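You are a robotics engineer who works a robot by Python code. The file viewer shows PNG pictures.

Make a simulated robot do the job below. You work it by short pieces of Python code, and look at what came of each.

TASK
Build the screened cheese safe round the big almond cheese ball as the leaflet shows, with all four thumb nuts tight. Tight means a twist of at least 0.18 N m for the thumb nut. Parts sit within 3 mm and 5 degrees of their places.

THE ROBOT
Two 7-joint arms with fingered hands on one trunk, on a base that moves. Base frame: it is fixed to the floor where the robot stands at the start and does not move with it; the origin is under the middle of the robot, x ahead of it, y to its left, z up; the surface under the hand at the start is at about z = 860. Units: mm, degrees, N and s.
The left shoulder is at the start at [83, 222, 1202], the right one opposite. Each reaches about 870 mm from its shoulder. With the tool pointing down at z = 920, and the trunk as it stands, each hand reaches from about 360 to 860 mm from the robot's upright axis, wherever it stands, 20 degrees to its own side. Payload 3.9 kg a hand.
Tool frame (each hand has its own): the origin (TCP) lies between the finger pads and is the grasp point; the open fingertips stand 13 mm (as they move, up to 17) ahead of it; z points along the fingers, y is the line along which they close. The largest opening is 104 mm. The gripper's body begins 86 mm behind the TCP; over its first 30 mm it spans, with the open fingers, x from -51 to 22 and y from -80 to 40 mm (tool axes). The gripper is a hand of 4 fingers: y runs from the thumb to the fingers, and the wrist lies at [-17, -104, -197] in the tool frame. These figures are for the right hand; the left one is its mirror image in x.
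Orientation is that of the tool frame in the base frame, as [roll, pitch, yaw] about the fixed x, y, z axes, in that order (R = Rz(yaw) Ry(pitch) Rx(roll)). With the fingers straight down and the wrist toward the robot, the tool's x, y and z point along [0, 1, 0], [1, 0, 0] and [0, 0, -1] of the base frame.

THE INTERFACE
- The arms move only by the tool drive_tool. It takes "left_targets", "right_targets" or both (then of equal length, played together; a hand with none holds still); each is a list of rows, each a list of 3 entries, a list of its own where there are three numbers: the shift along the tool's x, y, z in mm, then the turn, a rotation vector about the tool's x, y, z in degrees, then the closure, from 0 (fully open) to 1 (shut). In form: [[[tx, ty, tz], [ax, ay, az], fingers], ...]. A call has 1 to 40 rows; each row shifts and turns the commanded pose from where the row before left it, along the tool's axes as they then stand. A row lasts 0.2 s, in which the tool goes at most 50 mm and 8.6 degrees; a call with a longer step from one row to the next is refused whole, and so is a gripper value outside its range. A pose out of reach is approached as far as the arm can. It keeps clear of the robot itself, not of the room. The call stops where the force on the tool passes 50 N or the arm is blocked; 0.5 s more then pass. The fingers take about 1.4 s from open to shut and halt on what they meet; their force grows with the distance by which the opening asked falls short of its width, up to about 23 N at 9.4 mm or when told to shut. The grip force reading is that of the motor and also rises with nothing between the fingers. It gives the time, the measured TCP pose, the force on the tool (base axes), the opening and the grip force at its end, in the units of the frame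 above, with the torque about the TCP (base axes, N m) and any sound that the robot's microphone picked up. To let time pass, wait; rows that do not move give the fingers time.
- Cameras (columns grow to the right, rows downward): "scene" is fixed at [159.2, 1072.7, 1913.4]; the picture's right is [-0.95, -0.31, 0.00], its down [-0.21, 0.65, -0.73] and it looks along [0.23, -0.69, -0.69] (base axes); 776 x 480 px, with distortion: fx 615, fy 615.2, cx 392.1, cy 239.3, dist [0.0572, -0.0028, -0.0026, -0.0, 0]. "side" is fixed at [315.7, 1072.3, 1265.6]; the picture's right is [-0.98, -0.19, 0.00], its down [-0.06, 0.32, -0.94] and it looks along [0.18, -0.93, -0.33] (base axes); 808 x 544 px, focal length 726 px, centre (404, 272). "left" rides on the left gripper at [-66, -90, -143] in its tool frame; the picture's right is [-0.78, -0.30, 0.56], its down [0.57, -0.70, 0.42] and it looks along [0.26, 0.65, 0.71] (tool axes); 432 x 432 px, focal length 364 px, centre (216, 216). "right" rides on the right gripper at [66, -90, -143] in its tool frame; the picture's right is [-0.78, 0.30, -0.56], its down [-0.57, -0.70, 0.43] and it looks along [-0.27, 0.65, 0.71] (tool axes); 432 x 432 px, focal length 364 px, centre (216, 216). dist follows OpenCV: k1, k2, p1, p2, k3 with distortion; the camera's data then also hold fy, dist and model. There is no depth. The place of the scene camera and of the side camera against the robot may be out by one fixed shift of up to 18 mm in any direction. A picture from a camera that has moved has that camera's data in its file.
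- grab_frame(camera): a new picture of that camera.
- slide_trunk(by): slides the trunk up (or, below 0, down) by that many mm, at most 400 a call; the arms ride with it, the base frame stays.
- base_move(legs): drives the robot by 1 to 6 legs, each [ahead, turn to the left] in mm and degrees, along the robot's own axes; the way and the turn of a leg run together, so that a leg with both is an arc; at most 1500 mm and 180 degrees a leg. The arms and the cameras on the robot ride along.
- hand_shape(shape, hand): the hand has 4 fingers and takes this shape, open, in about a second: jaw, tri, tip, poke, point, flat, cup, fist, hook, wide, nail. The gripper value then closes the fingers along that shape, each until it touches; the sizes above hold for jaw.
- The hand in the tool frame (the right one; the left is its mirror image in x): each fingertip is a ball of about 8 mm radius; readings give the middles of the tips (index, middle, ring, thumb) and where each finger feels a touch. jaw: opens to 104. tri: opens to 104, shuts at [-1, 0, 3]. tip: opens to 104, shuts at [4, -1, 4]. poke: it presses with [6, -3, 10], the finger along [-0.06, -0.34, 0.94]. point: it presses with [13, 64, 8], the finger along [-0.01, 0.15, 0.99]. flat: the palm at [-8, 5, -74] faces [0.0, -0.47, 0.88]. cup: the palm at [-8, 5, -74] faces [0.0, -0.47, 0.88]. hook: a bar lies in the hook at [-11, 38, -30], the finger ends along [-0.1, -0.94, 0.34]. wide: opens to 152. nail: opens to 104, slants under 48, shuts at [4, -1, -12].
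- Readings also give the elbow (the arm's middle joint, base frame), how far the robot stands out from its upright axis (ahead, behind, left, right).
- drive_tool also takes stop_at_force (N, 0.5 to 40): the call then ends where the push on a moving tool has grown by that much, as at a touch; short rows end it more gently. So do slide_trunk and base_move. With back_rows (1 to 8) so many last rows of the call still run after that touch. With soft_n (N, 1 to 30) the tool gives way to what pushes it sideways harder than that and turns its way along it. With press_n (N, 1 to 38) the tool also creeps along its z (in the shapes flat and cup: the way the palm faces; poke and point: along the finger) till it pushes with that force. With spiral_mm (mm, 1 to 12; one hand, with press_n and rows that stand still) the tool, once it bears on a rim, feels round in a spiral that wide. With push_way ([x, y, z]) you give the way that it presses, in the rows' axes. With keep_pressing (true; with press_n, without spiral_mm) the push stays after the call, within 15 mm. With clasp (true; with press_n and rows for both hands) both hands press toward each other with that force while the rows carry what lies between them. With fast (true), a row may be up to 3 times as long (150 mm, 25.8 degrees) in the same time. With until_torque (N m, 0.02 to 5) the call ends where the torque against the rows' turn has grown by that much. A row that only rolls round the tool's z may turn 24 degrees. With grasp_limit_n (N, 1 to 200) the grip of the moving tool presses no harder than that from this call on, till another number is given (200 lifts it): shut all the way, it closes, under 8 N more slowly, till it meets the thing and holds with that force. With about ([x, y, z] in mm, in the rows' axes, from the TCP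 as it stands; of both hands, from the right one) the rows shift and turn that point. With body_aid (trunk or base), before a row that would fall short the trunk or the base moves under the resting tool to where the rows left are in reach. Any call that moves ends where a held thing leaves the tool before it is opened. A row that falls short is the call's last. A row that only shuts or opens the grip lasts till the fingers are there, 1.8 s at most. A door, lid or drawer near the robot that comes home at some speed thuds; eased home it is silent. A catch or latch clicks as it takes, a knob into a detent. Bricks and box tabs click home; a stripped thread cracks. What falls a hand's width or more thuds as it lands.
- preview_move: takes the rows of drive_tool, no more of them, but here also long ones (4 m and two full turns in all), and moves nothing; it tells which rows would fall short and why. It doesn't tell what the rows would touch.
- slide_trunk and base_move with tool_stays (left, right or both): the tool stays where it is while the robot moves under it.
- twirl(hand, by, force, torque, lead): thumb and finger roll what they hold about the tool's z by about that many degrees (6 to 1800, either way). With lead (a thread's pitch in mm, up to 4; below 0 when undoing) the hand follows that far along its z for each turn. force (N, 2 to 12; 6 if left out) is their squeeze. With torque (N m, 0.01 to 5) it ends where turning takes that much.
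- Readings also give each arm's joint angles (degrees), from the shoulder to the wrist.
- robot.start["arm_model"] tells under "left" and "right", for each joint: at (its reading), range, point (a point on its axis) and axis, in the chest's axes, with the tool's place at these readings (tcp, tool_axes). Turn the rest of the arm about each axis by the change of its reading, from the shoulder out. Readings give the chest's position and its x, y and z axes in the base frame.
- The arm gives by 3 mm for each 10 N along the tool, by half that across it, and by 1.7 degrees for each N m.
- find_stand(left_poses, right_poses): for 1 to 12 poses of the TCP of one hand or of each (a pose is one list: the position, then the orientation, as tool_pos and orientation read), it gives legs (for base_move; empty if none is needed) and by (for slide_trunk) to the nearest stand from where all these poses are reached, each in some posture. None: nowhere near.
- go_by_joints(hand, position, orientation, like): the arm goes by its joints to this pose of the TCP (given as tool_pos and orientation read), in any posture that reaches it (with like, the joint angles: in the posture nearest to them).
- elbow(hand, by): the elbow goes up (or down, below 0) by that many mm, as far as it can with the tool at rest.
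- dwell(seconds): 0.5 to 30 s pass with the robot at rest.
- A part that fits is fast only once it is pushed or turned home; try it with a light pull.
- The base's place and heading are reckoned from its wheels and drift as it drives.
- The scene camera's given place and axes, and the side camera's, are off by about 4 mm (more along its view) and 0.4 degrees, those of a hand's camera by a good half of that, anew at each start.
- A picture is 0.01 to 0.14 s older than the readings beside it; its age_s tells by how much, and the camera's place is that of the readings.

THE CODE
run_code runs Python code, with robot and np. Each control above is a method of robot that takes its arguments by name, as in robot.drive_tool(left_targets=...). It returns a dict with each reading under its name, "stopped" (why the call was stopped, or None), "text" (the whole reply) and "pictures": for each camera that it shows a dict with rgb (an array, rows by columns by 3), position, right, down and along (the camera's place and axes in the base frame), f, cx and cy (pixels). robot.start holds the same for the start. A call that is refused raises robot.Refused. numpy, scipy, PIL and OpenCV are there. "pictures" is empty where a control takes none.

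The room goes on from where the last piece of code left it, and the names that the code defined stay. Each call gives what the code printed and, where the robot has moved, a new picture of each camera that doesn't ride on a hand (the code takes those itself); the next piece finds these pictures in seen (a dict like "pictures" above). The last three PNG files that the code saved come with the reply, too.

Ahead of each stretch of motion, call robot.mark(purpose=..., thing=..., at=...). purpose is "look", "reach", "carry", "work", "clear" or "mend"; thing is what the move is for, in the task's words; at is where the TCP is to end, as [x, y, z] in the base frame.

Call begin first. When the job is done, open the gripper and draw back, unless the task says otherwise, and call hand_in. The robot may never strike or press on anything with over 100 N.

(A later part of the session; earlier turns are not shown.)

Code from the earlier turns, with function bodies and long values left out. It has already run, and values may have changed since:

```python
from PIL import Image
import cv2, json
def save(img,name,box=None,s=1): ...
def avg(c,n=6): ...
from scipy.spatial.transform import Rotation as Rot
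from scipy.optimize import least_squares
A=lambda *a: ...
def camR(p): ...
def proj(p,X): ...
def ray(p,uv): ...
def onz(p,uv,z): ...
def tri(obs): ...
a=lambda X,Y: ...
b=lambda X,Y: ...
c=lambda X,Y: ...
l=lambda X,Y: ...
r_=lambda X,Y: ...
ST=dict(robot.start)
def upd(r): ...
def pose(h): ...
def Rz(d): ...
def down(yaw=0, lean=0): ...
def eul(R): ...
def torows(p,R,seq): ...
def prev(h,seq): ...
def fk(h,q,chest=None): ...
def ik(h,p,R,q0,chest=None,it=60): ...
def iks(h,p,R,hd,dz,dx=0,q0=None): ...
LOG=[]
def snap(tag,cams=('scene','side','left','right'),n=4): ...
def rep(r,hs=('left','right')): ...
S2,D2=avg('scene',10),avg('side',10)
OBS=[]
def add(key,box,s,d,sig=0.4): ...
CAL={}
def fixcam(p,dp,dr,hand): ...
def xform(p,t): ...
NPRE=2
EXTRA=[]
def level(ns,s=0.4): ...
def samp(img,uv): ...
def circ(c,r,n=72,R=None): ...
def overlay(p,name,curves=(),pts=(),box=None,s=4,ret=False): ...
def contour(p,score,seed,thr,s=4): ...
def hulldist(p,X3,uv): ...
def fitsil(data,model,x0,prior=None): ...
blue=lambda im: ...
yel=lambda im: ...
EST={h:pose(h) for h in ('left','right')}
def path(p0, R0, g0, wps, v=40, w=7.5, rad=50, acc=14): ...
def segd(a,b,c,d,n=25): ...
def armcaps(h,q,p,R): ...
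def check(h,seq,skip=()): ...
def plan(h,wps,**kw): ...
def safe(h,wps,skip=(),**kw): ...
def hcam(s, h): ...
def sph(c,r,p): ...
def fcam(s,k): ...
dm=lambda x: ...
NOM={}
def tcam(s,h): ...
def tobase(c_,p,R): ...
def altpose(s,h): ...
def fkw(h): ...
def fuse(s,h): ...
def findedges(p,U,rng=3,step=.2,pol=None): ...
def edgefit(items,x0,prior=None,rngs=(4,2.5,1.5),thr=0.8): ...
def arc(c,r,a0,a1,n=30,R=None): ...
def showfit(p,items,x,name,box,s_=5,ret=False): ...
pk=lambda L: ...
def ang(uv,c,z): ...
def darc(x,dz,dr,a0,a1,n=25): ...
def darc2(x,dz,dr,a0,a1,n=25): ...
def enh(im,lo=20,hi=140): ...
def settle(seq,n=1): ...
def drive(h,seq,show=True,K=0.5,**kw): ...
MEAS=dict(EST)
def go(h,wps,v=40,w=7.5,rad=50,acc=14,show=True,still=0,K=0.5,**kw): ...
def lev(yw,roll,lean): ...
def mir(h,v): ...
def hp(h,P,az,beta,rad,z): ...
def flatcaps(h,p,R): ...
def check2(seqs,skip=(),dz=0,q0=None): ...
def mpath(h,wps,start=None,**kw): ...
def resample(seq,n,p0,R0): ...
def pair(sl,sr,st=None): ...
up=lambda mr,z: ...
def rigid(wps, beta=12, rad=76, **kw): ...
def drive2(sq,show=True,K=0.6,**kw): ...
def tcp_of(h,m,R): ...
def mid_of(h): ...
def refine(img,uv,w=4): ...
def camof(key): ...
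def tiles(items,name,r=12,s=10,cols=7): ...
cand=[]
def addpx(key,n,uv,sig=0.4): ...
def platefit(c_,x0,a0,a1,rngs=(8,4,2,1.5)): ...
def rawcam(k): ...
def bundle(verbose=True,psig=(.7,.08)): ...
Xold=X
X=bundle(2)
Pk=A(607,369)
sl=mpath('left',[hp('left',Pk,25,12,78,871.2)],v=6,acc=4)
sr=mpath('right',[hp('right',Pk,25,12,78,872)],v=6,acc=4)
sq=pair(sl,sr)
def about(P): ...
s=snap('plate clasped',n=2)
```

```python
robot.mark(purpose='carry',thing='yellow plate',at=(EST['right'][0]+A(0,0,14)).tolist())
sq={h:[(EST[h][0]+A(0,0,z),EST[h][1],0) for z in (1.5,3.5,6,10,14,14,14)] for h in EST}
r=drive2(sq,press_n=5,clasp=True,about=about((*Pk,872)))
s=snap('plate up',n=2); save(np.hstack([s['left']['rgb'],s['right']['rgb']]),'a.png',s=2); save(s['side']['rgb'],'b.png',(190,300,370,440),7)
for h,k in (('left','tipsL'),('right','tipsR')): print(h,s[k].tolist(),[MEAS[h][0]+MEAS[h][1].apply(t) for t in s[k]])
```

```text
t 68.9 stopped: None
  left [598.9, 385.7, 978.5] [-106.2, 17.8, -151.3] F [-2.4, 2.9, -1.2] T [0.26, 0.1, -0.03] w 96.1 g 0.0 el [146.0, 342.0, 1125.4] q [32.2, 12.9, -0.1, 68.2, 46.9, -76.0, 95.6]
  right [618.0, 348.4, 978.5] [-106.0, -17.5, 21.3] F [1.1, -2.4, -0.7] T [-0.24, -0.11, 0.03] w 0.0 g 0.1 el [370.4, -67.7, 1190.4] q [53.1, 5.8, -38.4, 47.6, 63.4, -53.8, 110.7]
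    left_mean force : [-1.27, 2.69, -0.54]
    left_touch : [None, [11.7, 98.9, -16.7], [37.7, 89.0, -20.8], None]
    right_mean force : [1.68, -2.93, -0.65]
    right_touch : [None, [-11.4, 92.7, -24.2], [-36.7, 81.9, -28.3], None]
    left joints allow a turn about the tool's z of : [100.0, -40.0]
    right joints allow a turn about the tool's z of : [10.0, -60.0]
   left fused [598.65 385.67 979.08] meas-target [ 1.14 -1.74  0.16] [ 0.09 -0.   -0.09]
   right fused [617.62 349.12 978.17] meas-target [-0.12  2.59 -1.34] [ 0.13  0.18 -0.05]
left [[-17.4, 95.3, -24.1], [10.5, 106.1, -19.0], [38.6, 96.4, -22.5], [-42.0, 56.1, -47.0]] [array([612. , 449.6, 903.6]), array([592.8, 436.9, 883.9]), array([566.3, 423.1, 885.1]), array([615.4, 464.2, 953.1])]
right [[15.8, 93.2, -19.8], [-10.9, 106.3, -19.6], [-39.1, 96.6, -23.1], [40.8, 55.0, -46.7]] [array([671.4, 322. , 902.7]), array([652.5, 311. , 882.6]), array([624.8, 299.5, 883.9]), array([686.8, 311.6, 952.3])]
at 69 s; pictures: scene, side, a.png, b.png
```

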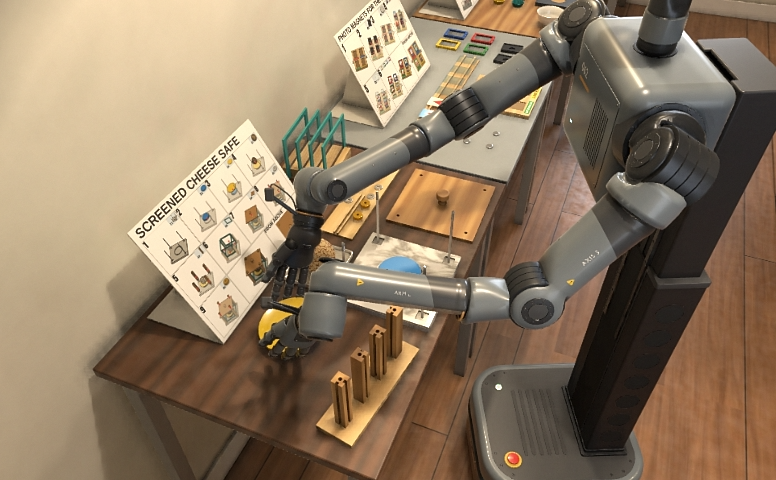

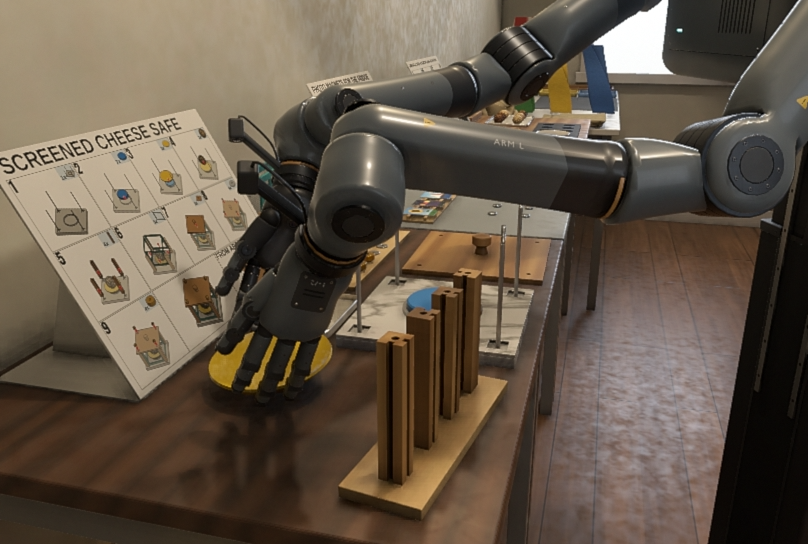

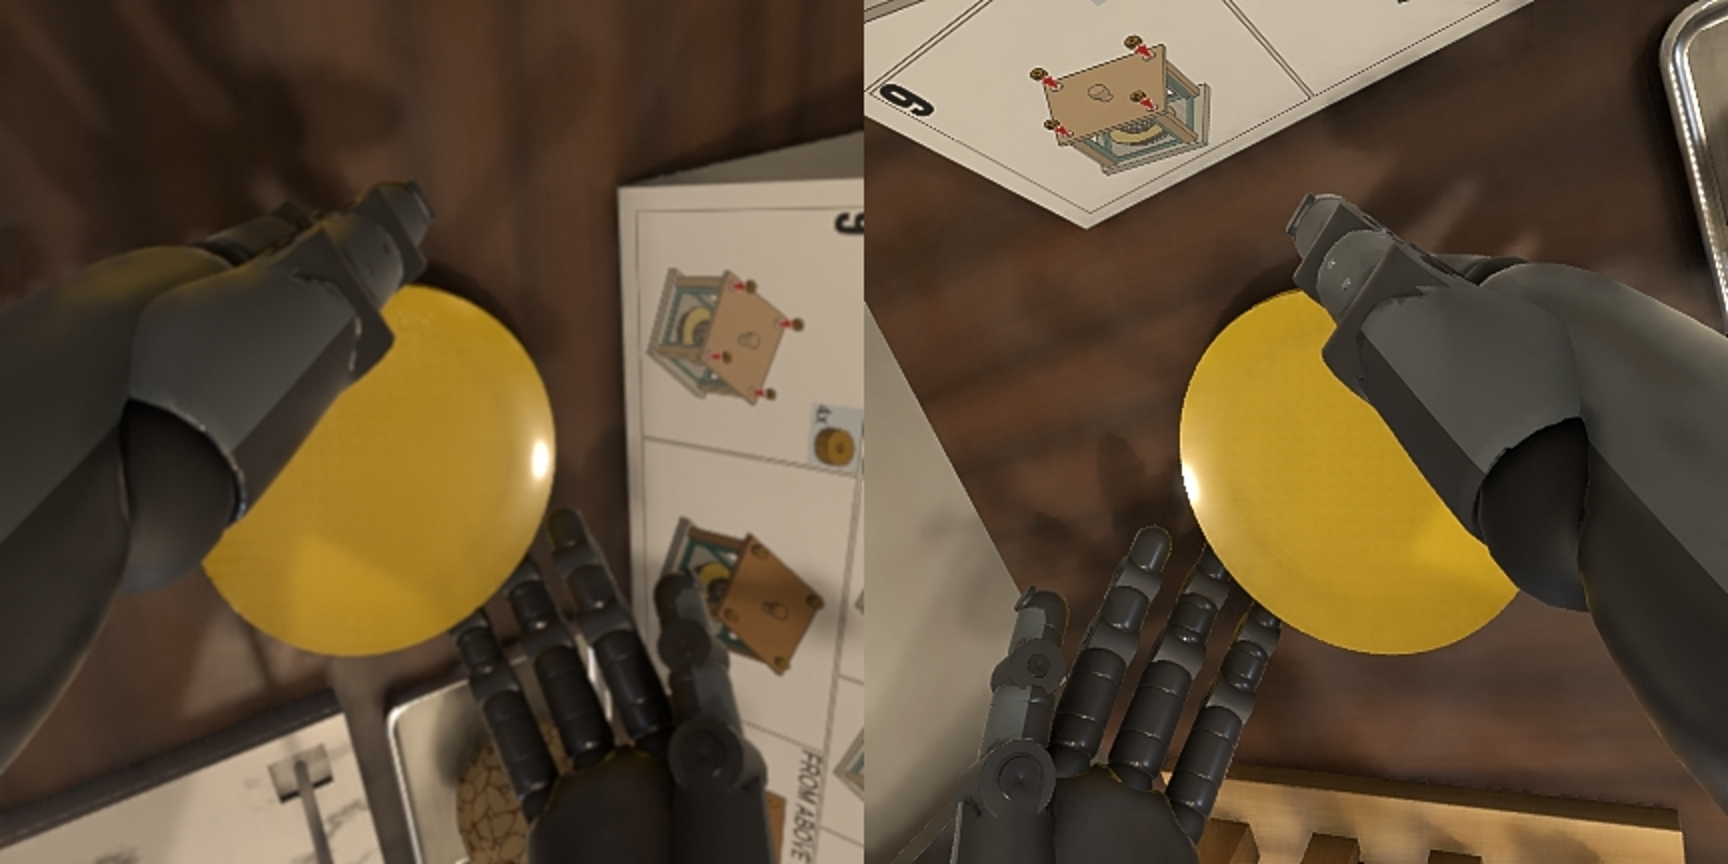

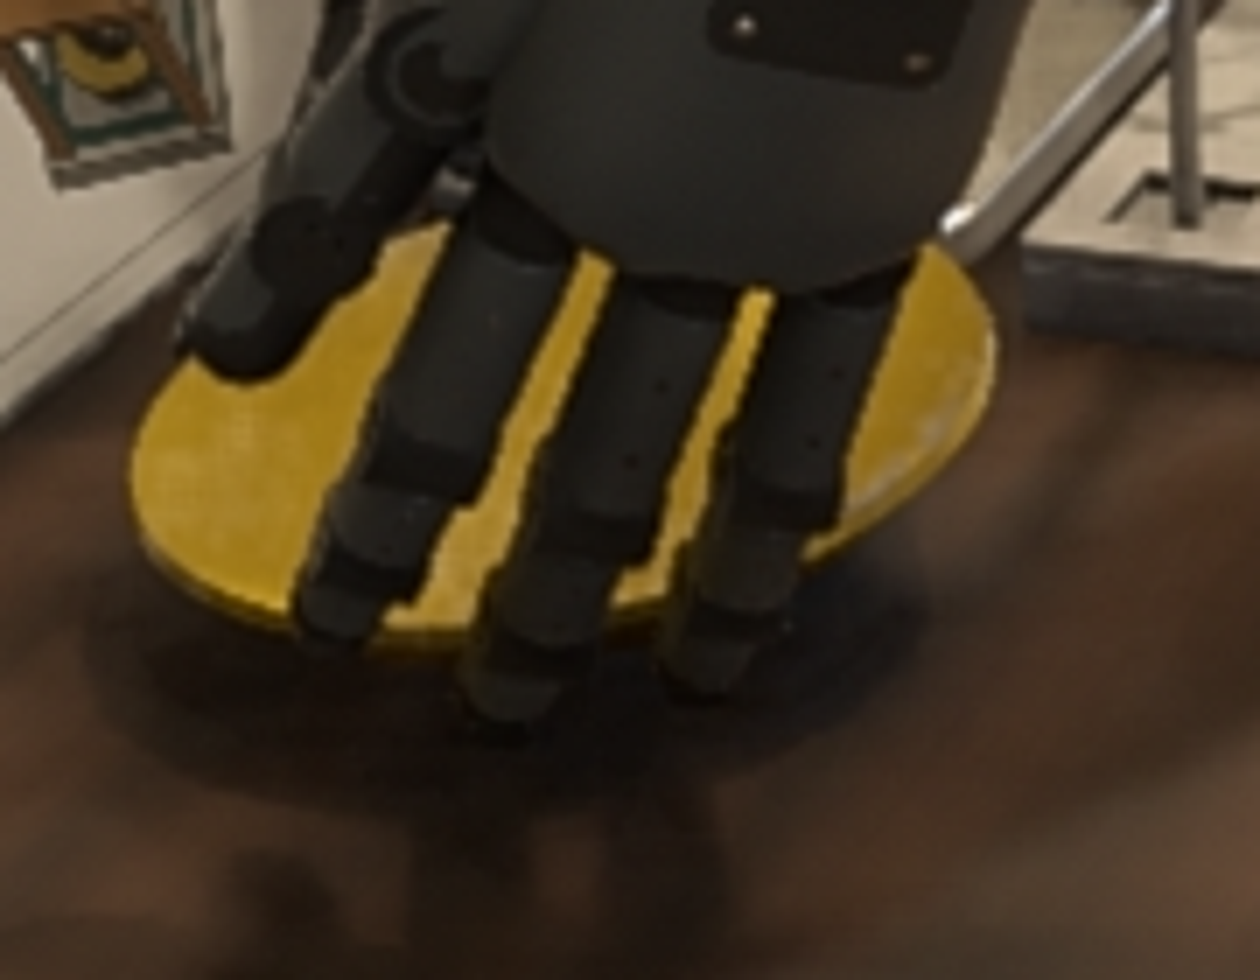

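```python
def rigid2(P0,wps,tilt=None,**kw):   # wps: (centre, rotation relative to now)
    sq_=path(A(P0),Rot.identity(),0,[(A(c_),Q,0) for c_,Q in wps],**kw)
    return {h:[(c_+Q.apply(EST[h][0]-A(P0)),Q*EST[h][1],0) for c_,Q,g in sq_] for h in EST}
tl_=[MEAS['left'][0]+MEAS['left'][1].apply(t) for t in ST['left_touch'][1:3]]; tr_=[MEAS['right'][0]+MEAS['right'][1].apply(t) for t in ST['right_touch'][1:3]]
print(tl_,tr_); Pc=np.mean(tl_+tr_,0); print(Pc)
tv=A(np.cos(np.radians(25)),np.sin(np.radians(25)),0); Ql=Rot.from_rotvec(tv*np.radians(2.5))
cen=np.mean([X['r'+k] for k in ('FL','FR','NL','NR')],0)
Qf=Rz(-29)*Ql
sq=rigid2(Pc,[((*Pc[:2],1074),Ql),((*cen[:2],1074),Qf),((*cen[:2],935),Qf)],v=26,w=4.5,rad=35,acc=7)
w,em,q1=check2(sq); print(len(sq['left']),w,em,q1)
pv=robot.preview_move(left_targets=torows(*EST['left'],sq['left']),right_targets=torows(*EST['right'],sq['right']))['text']; print(pv)
```

```text
[array([592.2, 431.8, 889.5]), array([567. , 419.3, 891.7])] [array([648.2, 308.6, 896.1]), array([622.9, 297.8, 899.5])]
[607.6 364.4 894.2]
27 [((19, 'rodFR', 23), ('r', 'thumb')), ((20, 'rodFL', 26), ('l', 'thumb')), ((23, 'rodFL', 12), ('r', 'ring')), ((25, 'rodNL', 26), ('l', 'palmR')), ((27, 'rodNR', 25), ('r', 'palmR')), ((30, 'rodNR', 26), ('r', 'hand'))] {'left': np.float64(0.2), 'right': np.float64(0.1)} {'left': array([  9.5,   9. , -17.8, 111.8,  46.2, -95.9,  97.9]), 'right': array([ -9.4,  27.3, -37.4, 131.4,  13.3, -63.6, 158. ])}
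every row is in reach
left fingertips at the last pose, as now bent (base frame): [[490.0, 220.0, 949.0], [467.0, 219.0, 929.0], [438.0, 220.0, 930.0], [500.0, 230.0, 999.0]]
right fingertips at the last pose, as now bent (base frame): [[479.0, 82.0, 940.0], [457.0, 84.0, 920.0], [428.0, 87.0, 921.0], [488.0, 64.0, 987.0]]
at 69 s; pictures: scene, side
```

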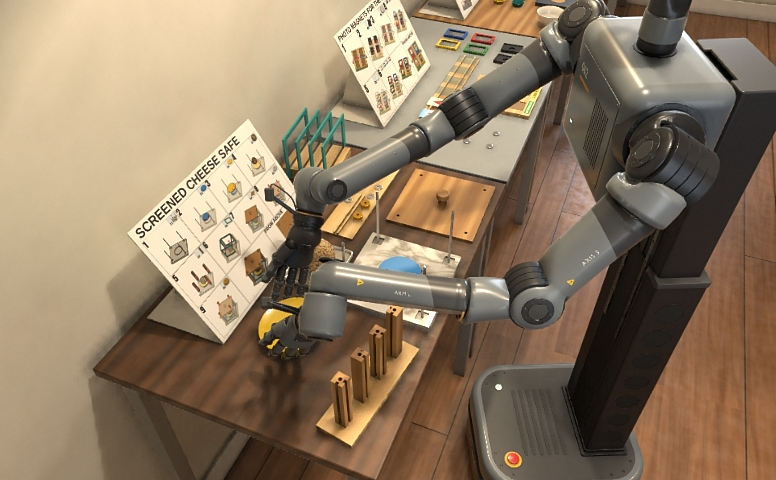

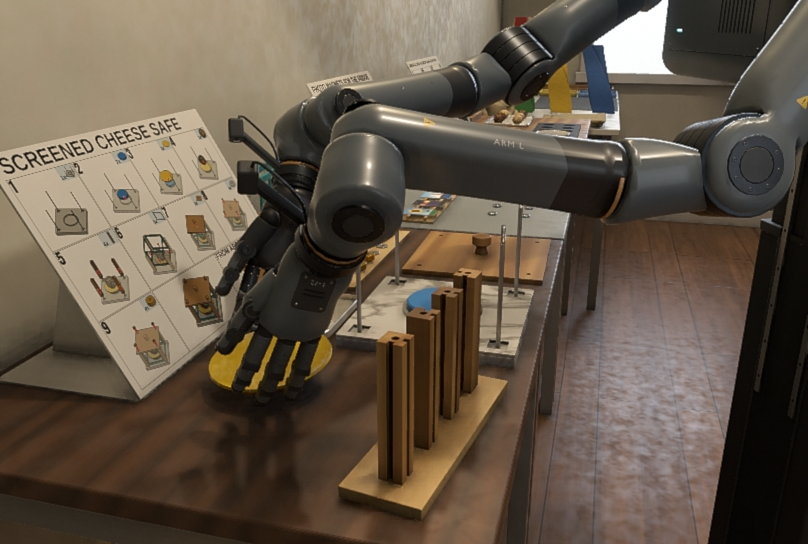

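```python
robot.mark(purpose='carry',thing='yellow plate',at=sq['right'][-1][0].tolist())
r=drive2({h:settle(v) for h,v in sq.items()},press_n=5,clasp=True,about=about(Pc))
s=snap('plate over disc',n=3); save(np.hstack([s['left']['rgb'],s['right']['rgb']]),'a.png',s=2)
for h,k in (('left','tipsL'),('right','tipsR')): print(h,[MEAS[h][0]+MEAS[h][1].apply(t) for t in ST.get(h+'_touch',[]) if t])
```

```text
t 75.0 stopped: None
  left [449.0, 147.9, 1020.3] [-108.1, 18.2, 179.0] F [0.4, -0.5, 0.0] T [0.04, 0.0, 0.03] w 96.1 g 0.1 el [48.7, 280.9, 1067.6] q [8.9, 6.9, -19.8, 112.0, 44.2, -95.0, 98.7]
  right [444.4, 140.9, 1018.6] [-102.7, -17.3, -8.4] F [0.6, 0.2, -0.3] T [-0.02, -0.02, 0.03] w 0.0 g 0.0 el [155.5, -290.4, 1074.5] q [-9.3, 24.0, -37.7, 130.2, 12.2, -64.2, 156.5]
    left joints allow a turn about the tool's z of : [250.0, -120.0]
    right joints allow a turn about the tool's z of : [60.0, -70.0]
   left fused [ 449.13  147.93 1020.08] meas-target [  1.2  -21.4   -0.74] [-0.65 -0.25 -0.12]
   right fused [ 444.24  141.44 1018.92] meas-target [-2.57 13.2   0.81] [ 0.68 -0.07  0.33]
left [array([466.6, 194.2, 932. ]), array([438.6, 195.5, 934.1])]
right [array([452. ,  95.8, 934.2]), array([424.5,  98.3, 937.7])]
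at 75 s; pictures: scene, side, a.png
```

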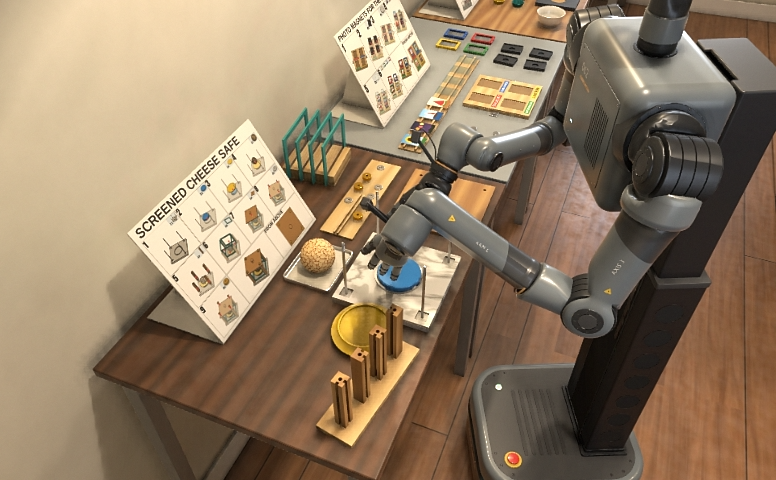

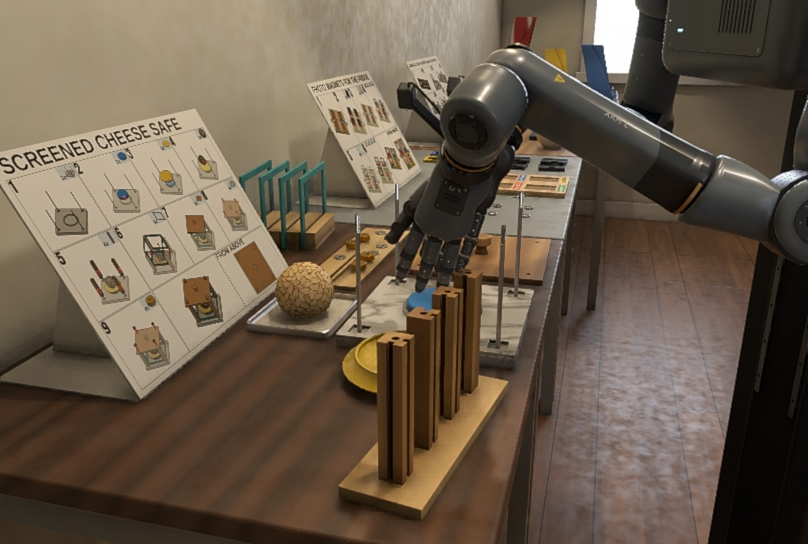

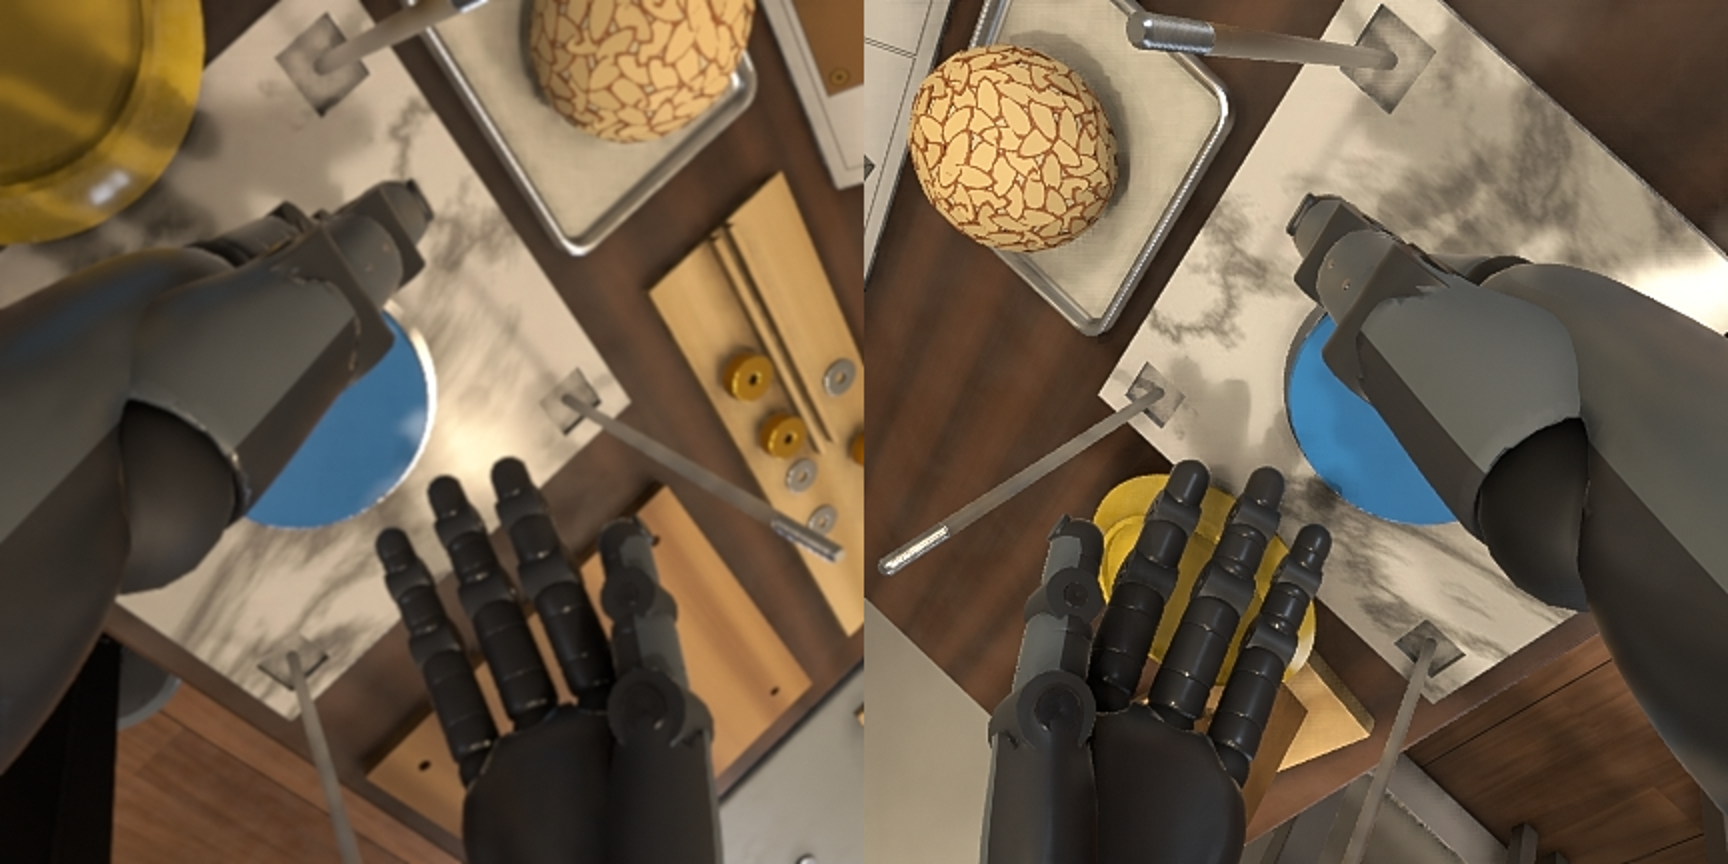

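```python
print(r['text'][-900:])
for k in ('left_touch','right_touch'): ST.pop(k,None)
s=snap('plate fell',n=8)
save(s['scene']['rgb'],'a.png',(315,270,445,390),11)
save(s['side']['rgb'],'b.png',(325,260,545,430),7)
save(np.hstack([s['left']['rgb'][:216,:216],s['right']['rgb'][200:416,80:296]]),'c.png',s=4)
```

```text
-47.0]]
left_joint angles: [8.9, 6.9, -19.8, 112.0, 44.2, -95.0, 98.7]
left_elbow: [48.7, 280.9, 1067.6]
right_tool_pos: [444.4, 140.9, 1018.6]
right_orientation: [-102.7, -17.3, -8.4]
right_force: [0.6, 0.2, -0.3]
right_torque: [-0.02, -0.02, 0.03]
right_gripper_width: 0.0
right_gripper_force: 0.0
right_shape: flat
right_fingertips: [[16.0, 93.1, -21.0], [-11.2, 106.2, -19.7], [-39.1, 96.6, -23.1], [40.8, 55.0, -46.7]]
right_joint angles: [-9.3, 24.0, -37.7, 130.2, 12.2, -64.2, 156.5]
right_elbow: [155.5, -290.4, 1074.5]
left joints allow a turn about the tool's z of: [250.0, -120.0]
right joints allow a turn about the tool's z of: [60.0, -70.0]
trunk travel left (down, up): [-800.0, 140.0]
robot x, y, heading: [-2.7, 1.0, 20.6]
stands out: [557.0, 236.0, 307.0, 398.0]
chest position: [0.2, -0.7, 1348.2]
chest axes: [[0.9357, 0.3529, 0.0], [-0.3529, 0.9357, 0.0001], [0.0, -0.0001, 1.0]]
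at 75 s; pictures: a.png, b.png, c.png
```

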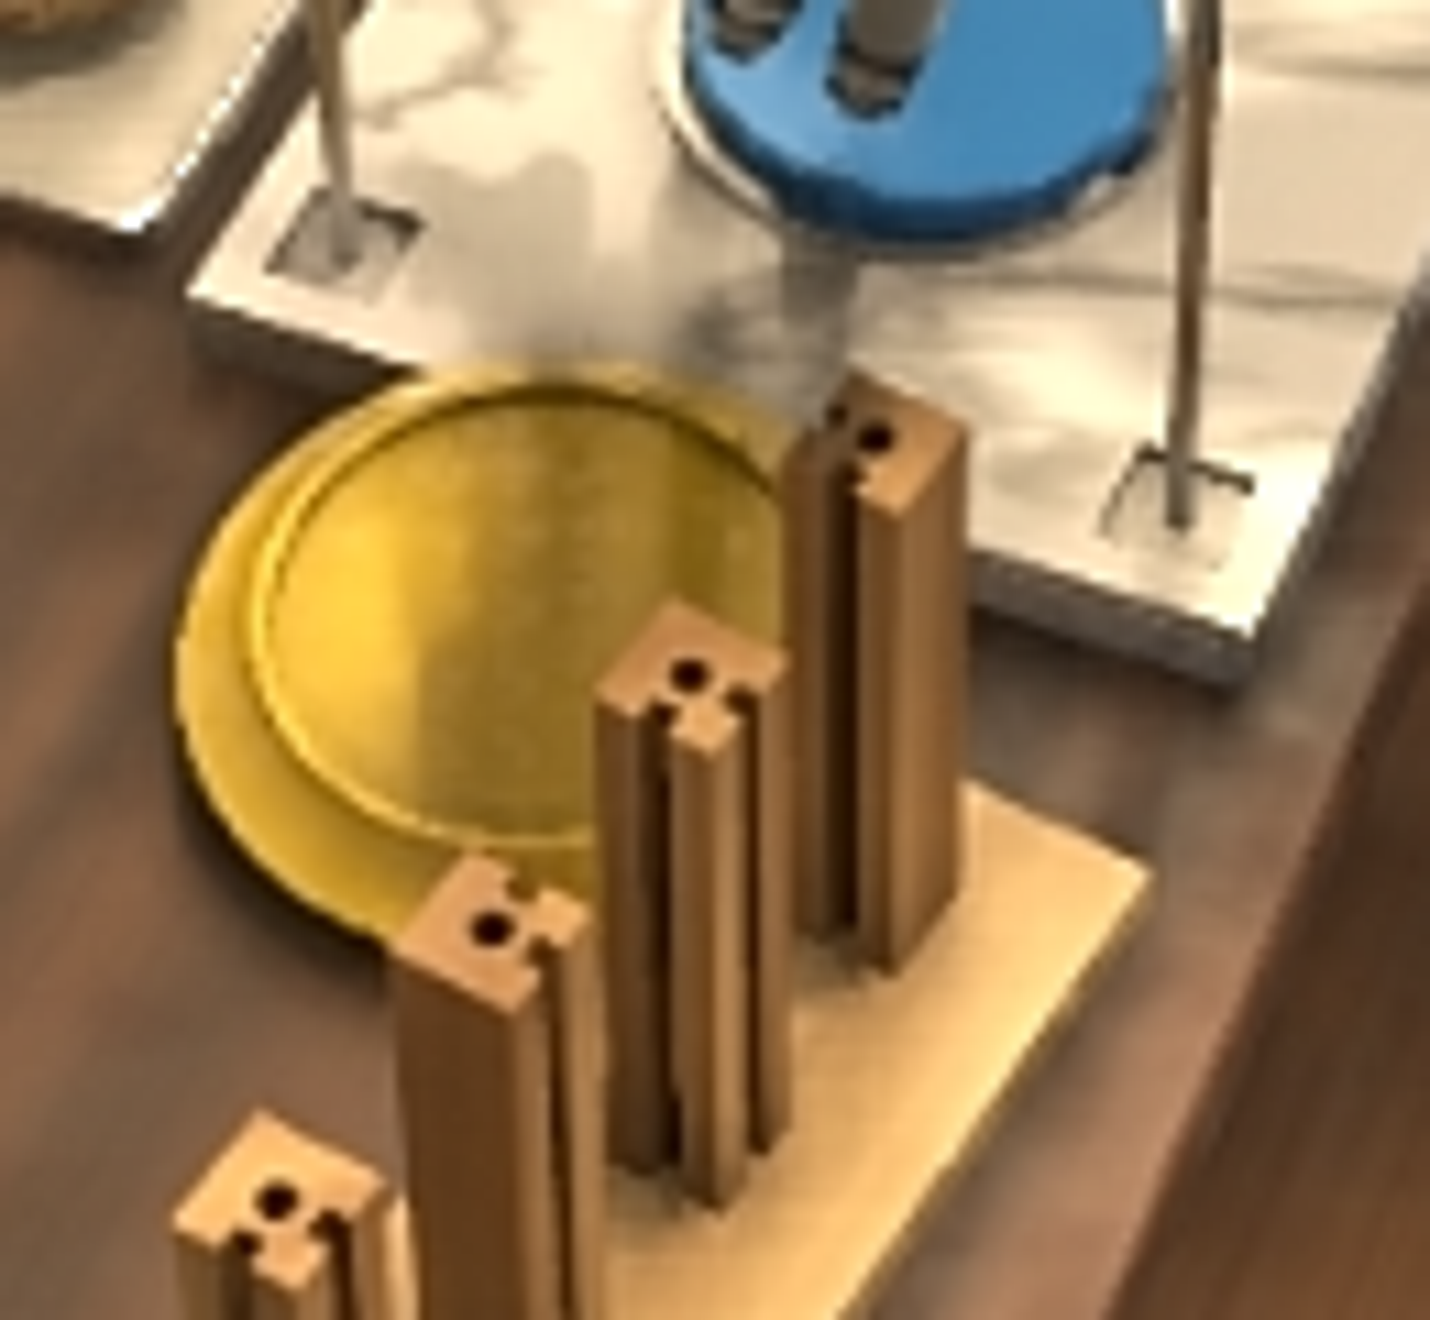

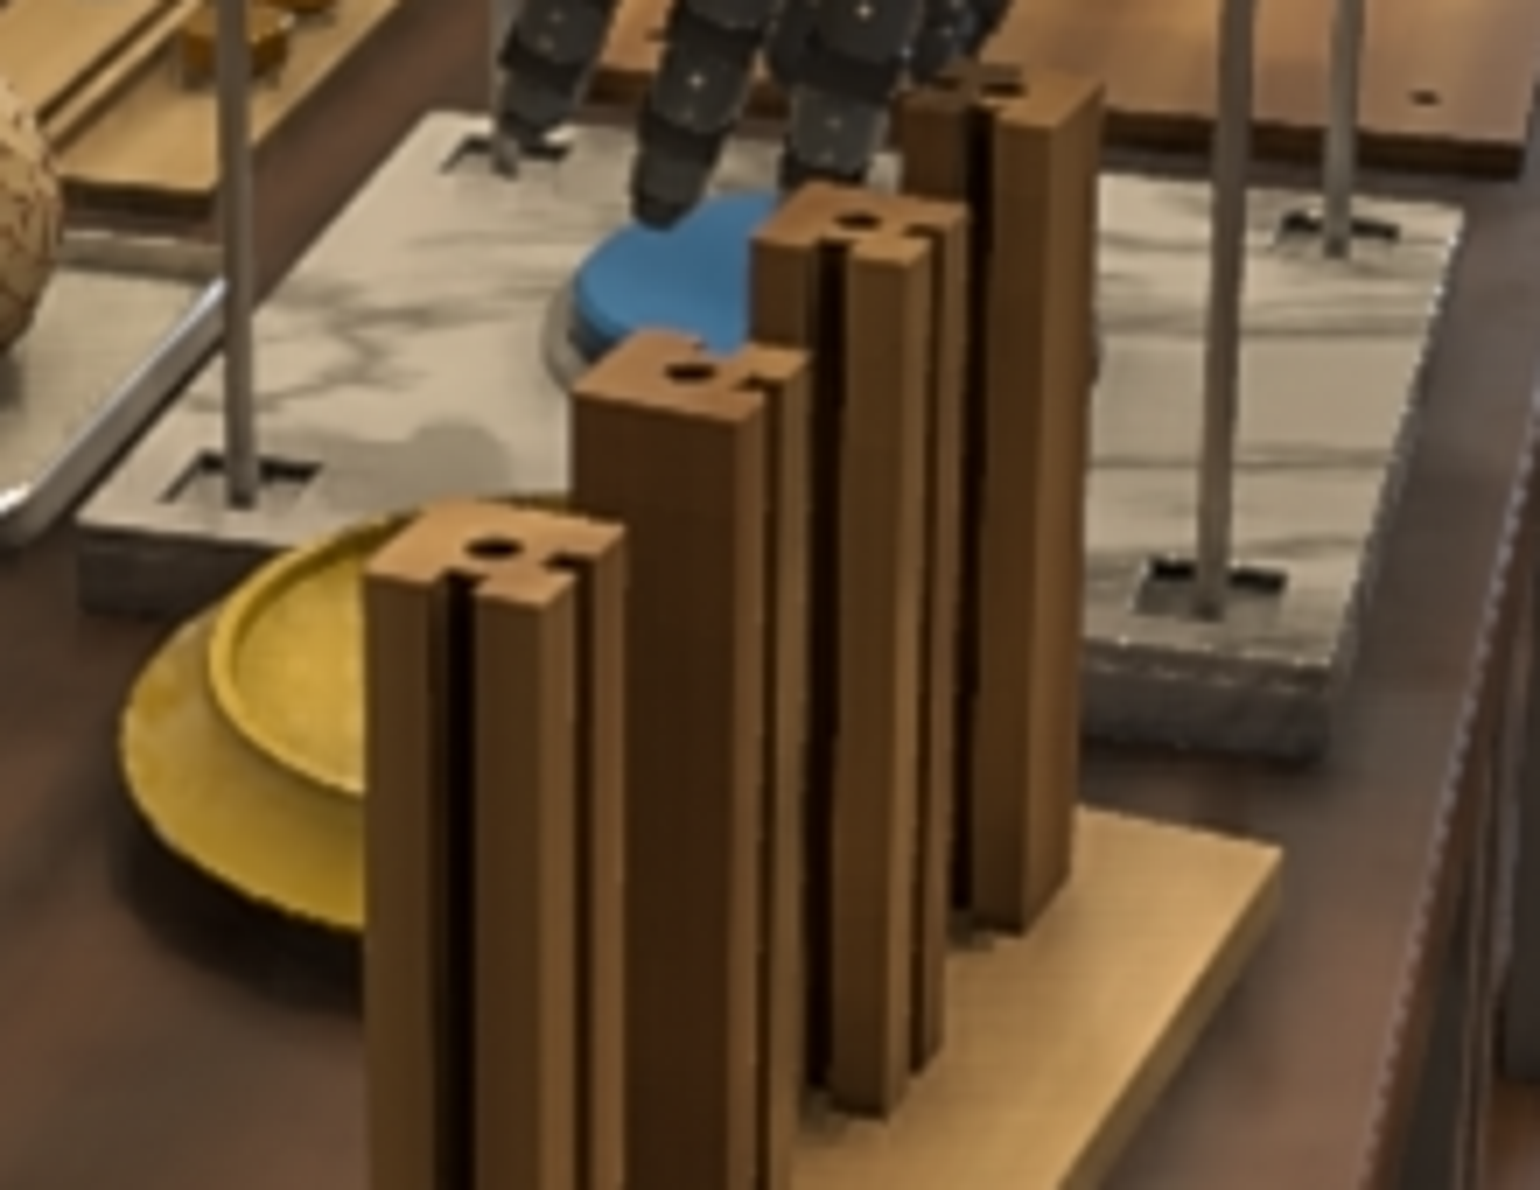

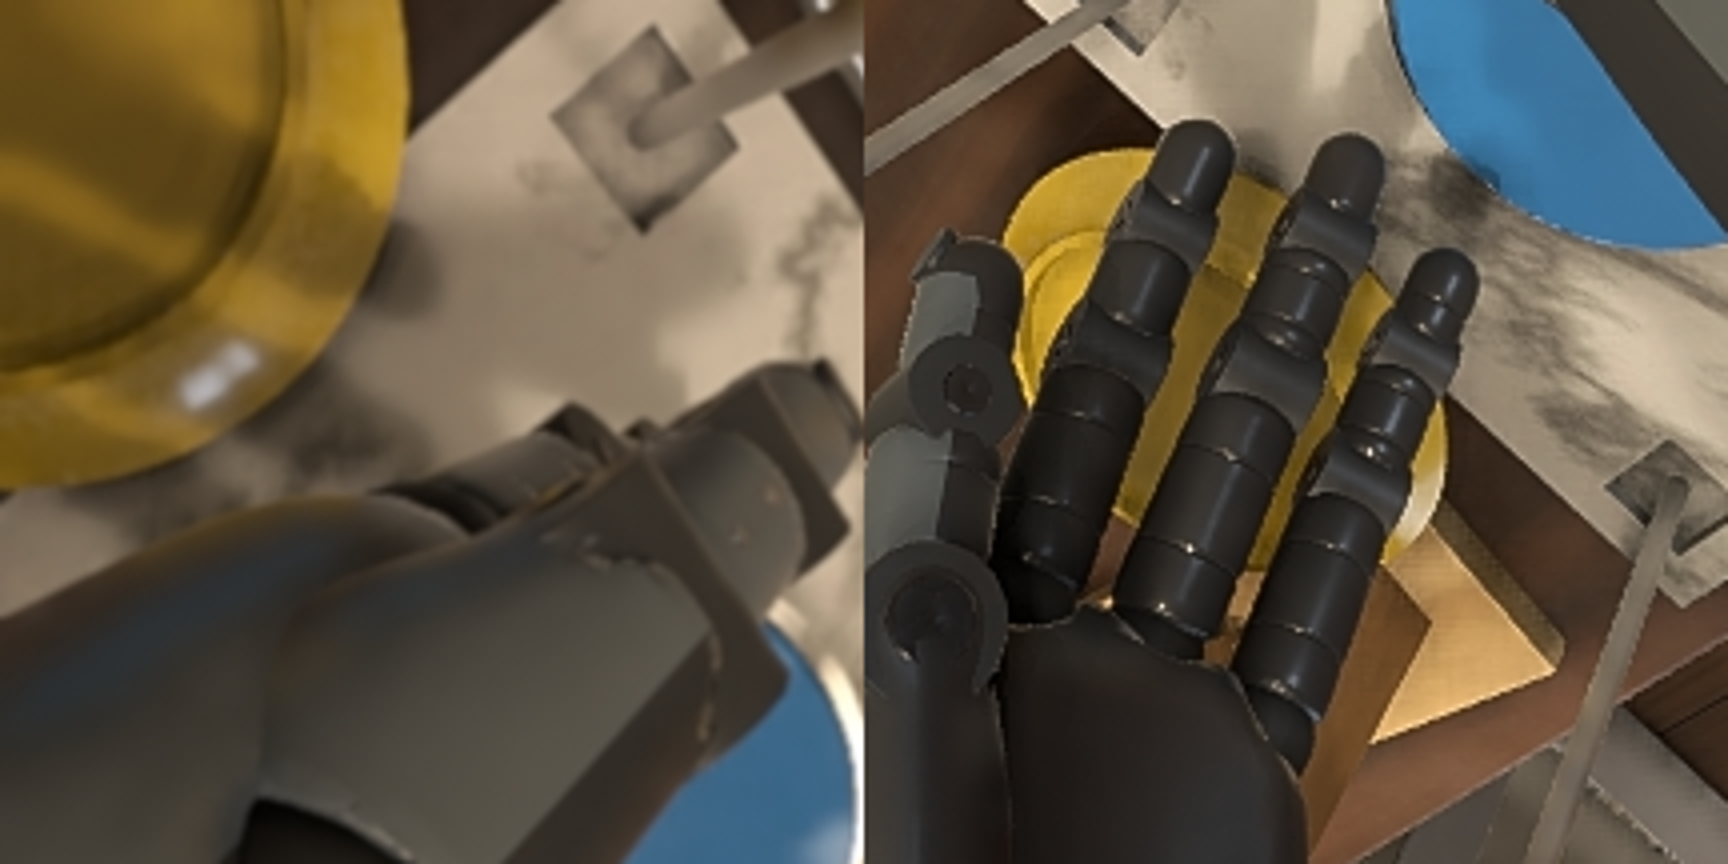

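```python
cl=tobase(tcam(s,'left'),*MEAS['left']); cr=tobase(tcam(s,'right'),*MEAS['right']); sd_=fcam(s,'side'); sc_=fcam(s,'scene')
# manual picks
rimS=[(315+x/11,270+y/11) for x,y in [(385,385),(280,455),(205,560),(177,680),(200,780),(280,875),(380,938)]]
footS=[(315+x/11,270+y/11) for x,y in [(450,397),(340,455),(270,550),(255,630),(285,720),(370,800),(480,840),(570,842),(650,392),(760,462)]]
rimD=[(325+x/7,260+y/7) for x,y in [(190,625),(140,690),(120,750),(150,815),(240,885),(350,930)]]
footD=[(325+x/7,260+y/7) for x,y in [(380,528),(290,565),(230,615),(213,670),(240,730),(300,772),(355,793)]]
rimL=[(x/4,y/4) for x,y in [(403,15),(410,100),(385,220),(330,330),(240,420),(130,472),(20,486)]]
footL=[(x/4,y/4) for x,y in [(296,15),(292,110),(255,220),(190,300),(100,362),(15,385)]]
rimR=[(80+(x-864)/4,200+y/4) for x,y in [(1003,240),(1040,180),(1100,152),(1140,147),(1260,180),(1385,285),(1443,420),(1445,480),(1405,545)]]
def cdist(c_,Cc,uv):
    q=proj(c_,Cc); e=np.roll(q,-1,0)-q; out=[]
    for u in uv:
        t=np.clip(((A(u)-q)*e).sum(1)/(e*e).sum(1),0,1); d=A(u)-(q+t[:,None]*e); k=np.linalg.norm(d,axis=1).argmin(); out.append((e[k,0]*d[k,1]-e[k,1]*d[k,0])/np.linalg.norm(e[k]))
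    return np.array(out)
def pm(x):
    R=Rot.from_rotvec(np.radians([x[3],x[4],0])); return circ(x[:3],70,120,R),circ(A(x[:3])+R.apply([0,0,x[5]]),x[6],120,R)
def res(x):
    a_,b_=pm(x); return np.r_[cdist(sc_,a_,rimS),cdist(sc_,b_,footS),cdist(sd_,a_,rimD),cdist(sd_,b_,footD),.3*cdist(cl,a_,rimL),.3*cdist(cl,b_,footL),.3*cdist(cr,a_,rimR)]
sol=least_squares(res,[480,315,878,-5,0,14,53],loss='soft_l1',f_scale=.5); xf=sol.x; print(xf,np.abs(sol.fun).mean())
a_,b_=pm(xf); print(a_[::10])
overlay(sc_,'a.png',pm(xf),box=(315,270,445,390),s=8); overlay(sd_,'b.png',pm(xf),box=(325,260,545,430),s=5)
d0=np.abs(s['side']['rgb'].astype(float)-D2['rgb']).mean(2); save(np.clip(d0*6,0,255),'c.png',(230,170,560,530),3)
print(onz(sc_,(315+1150/11,270+875/11),870.5),onz(sc_,(315+972/11,270+783/11),870.5),X['pbFL'],X['pbNL'])
```

```text
[468.3 318.  878.4  -3.3   0.1  13.5  53.9] 0.39859600459516387
[[538.3 318.  878.2]
 [529.  353.  876.2]
 [503.3 378.5 874.8]
 [468.3 387.9 874.3]
 [433.3 378.5 874.9]
 [407.7 353.  876.4]
 [398.3 318.  878.5]
 [407.7 283.1 880.5]
 [433.3 257.5 881.9]
 [468.3 248.1 882.4]
 [503.3 257.5 881.8]
 [529.  283.1 880.3]]
[344.5 326.5 870.5] [382.6 316.5 870.5] [479.5 551.1 871.3] [402.4 569.1 872. ]
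at 75 s; pictures: a.png, b.png, c.png
```

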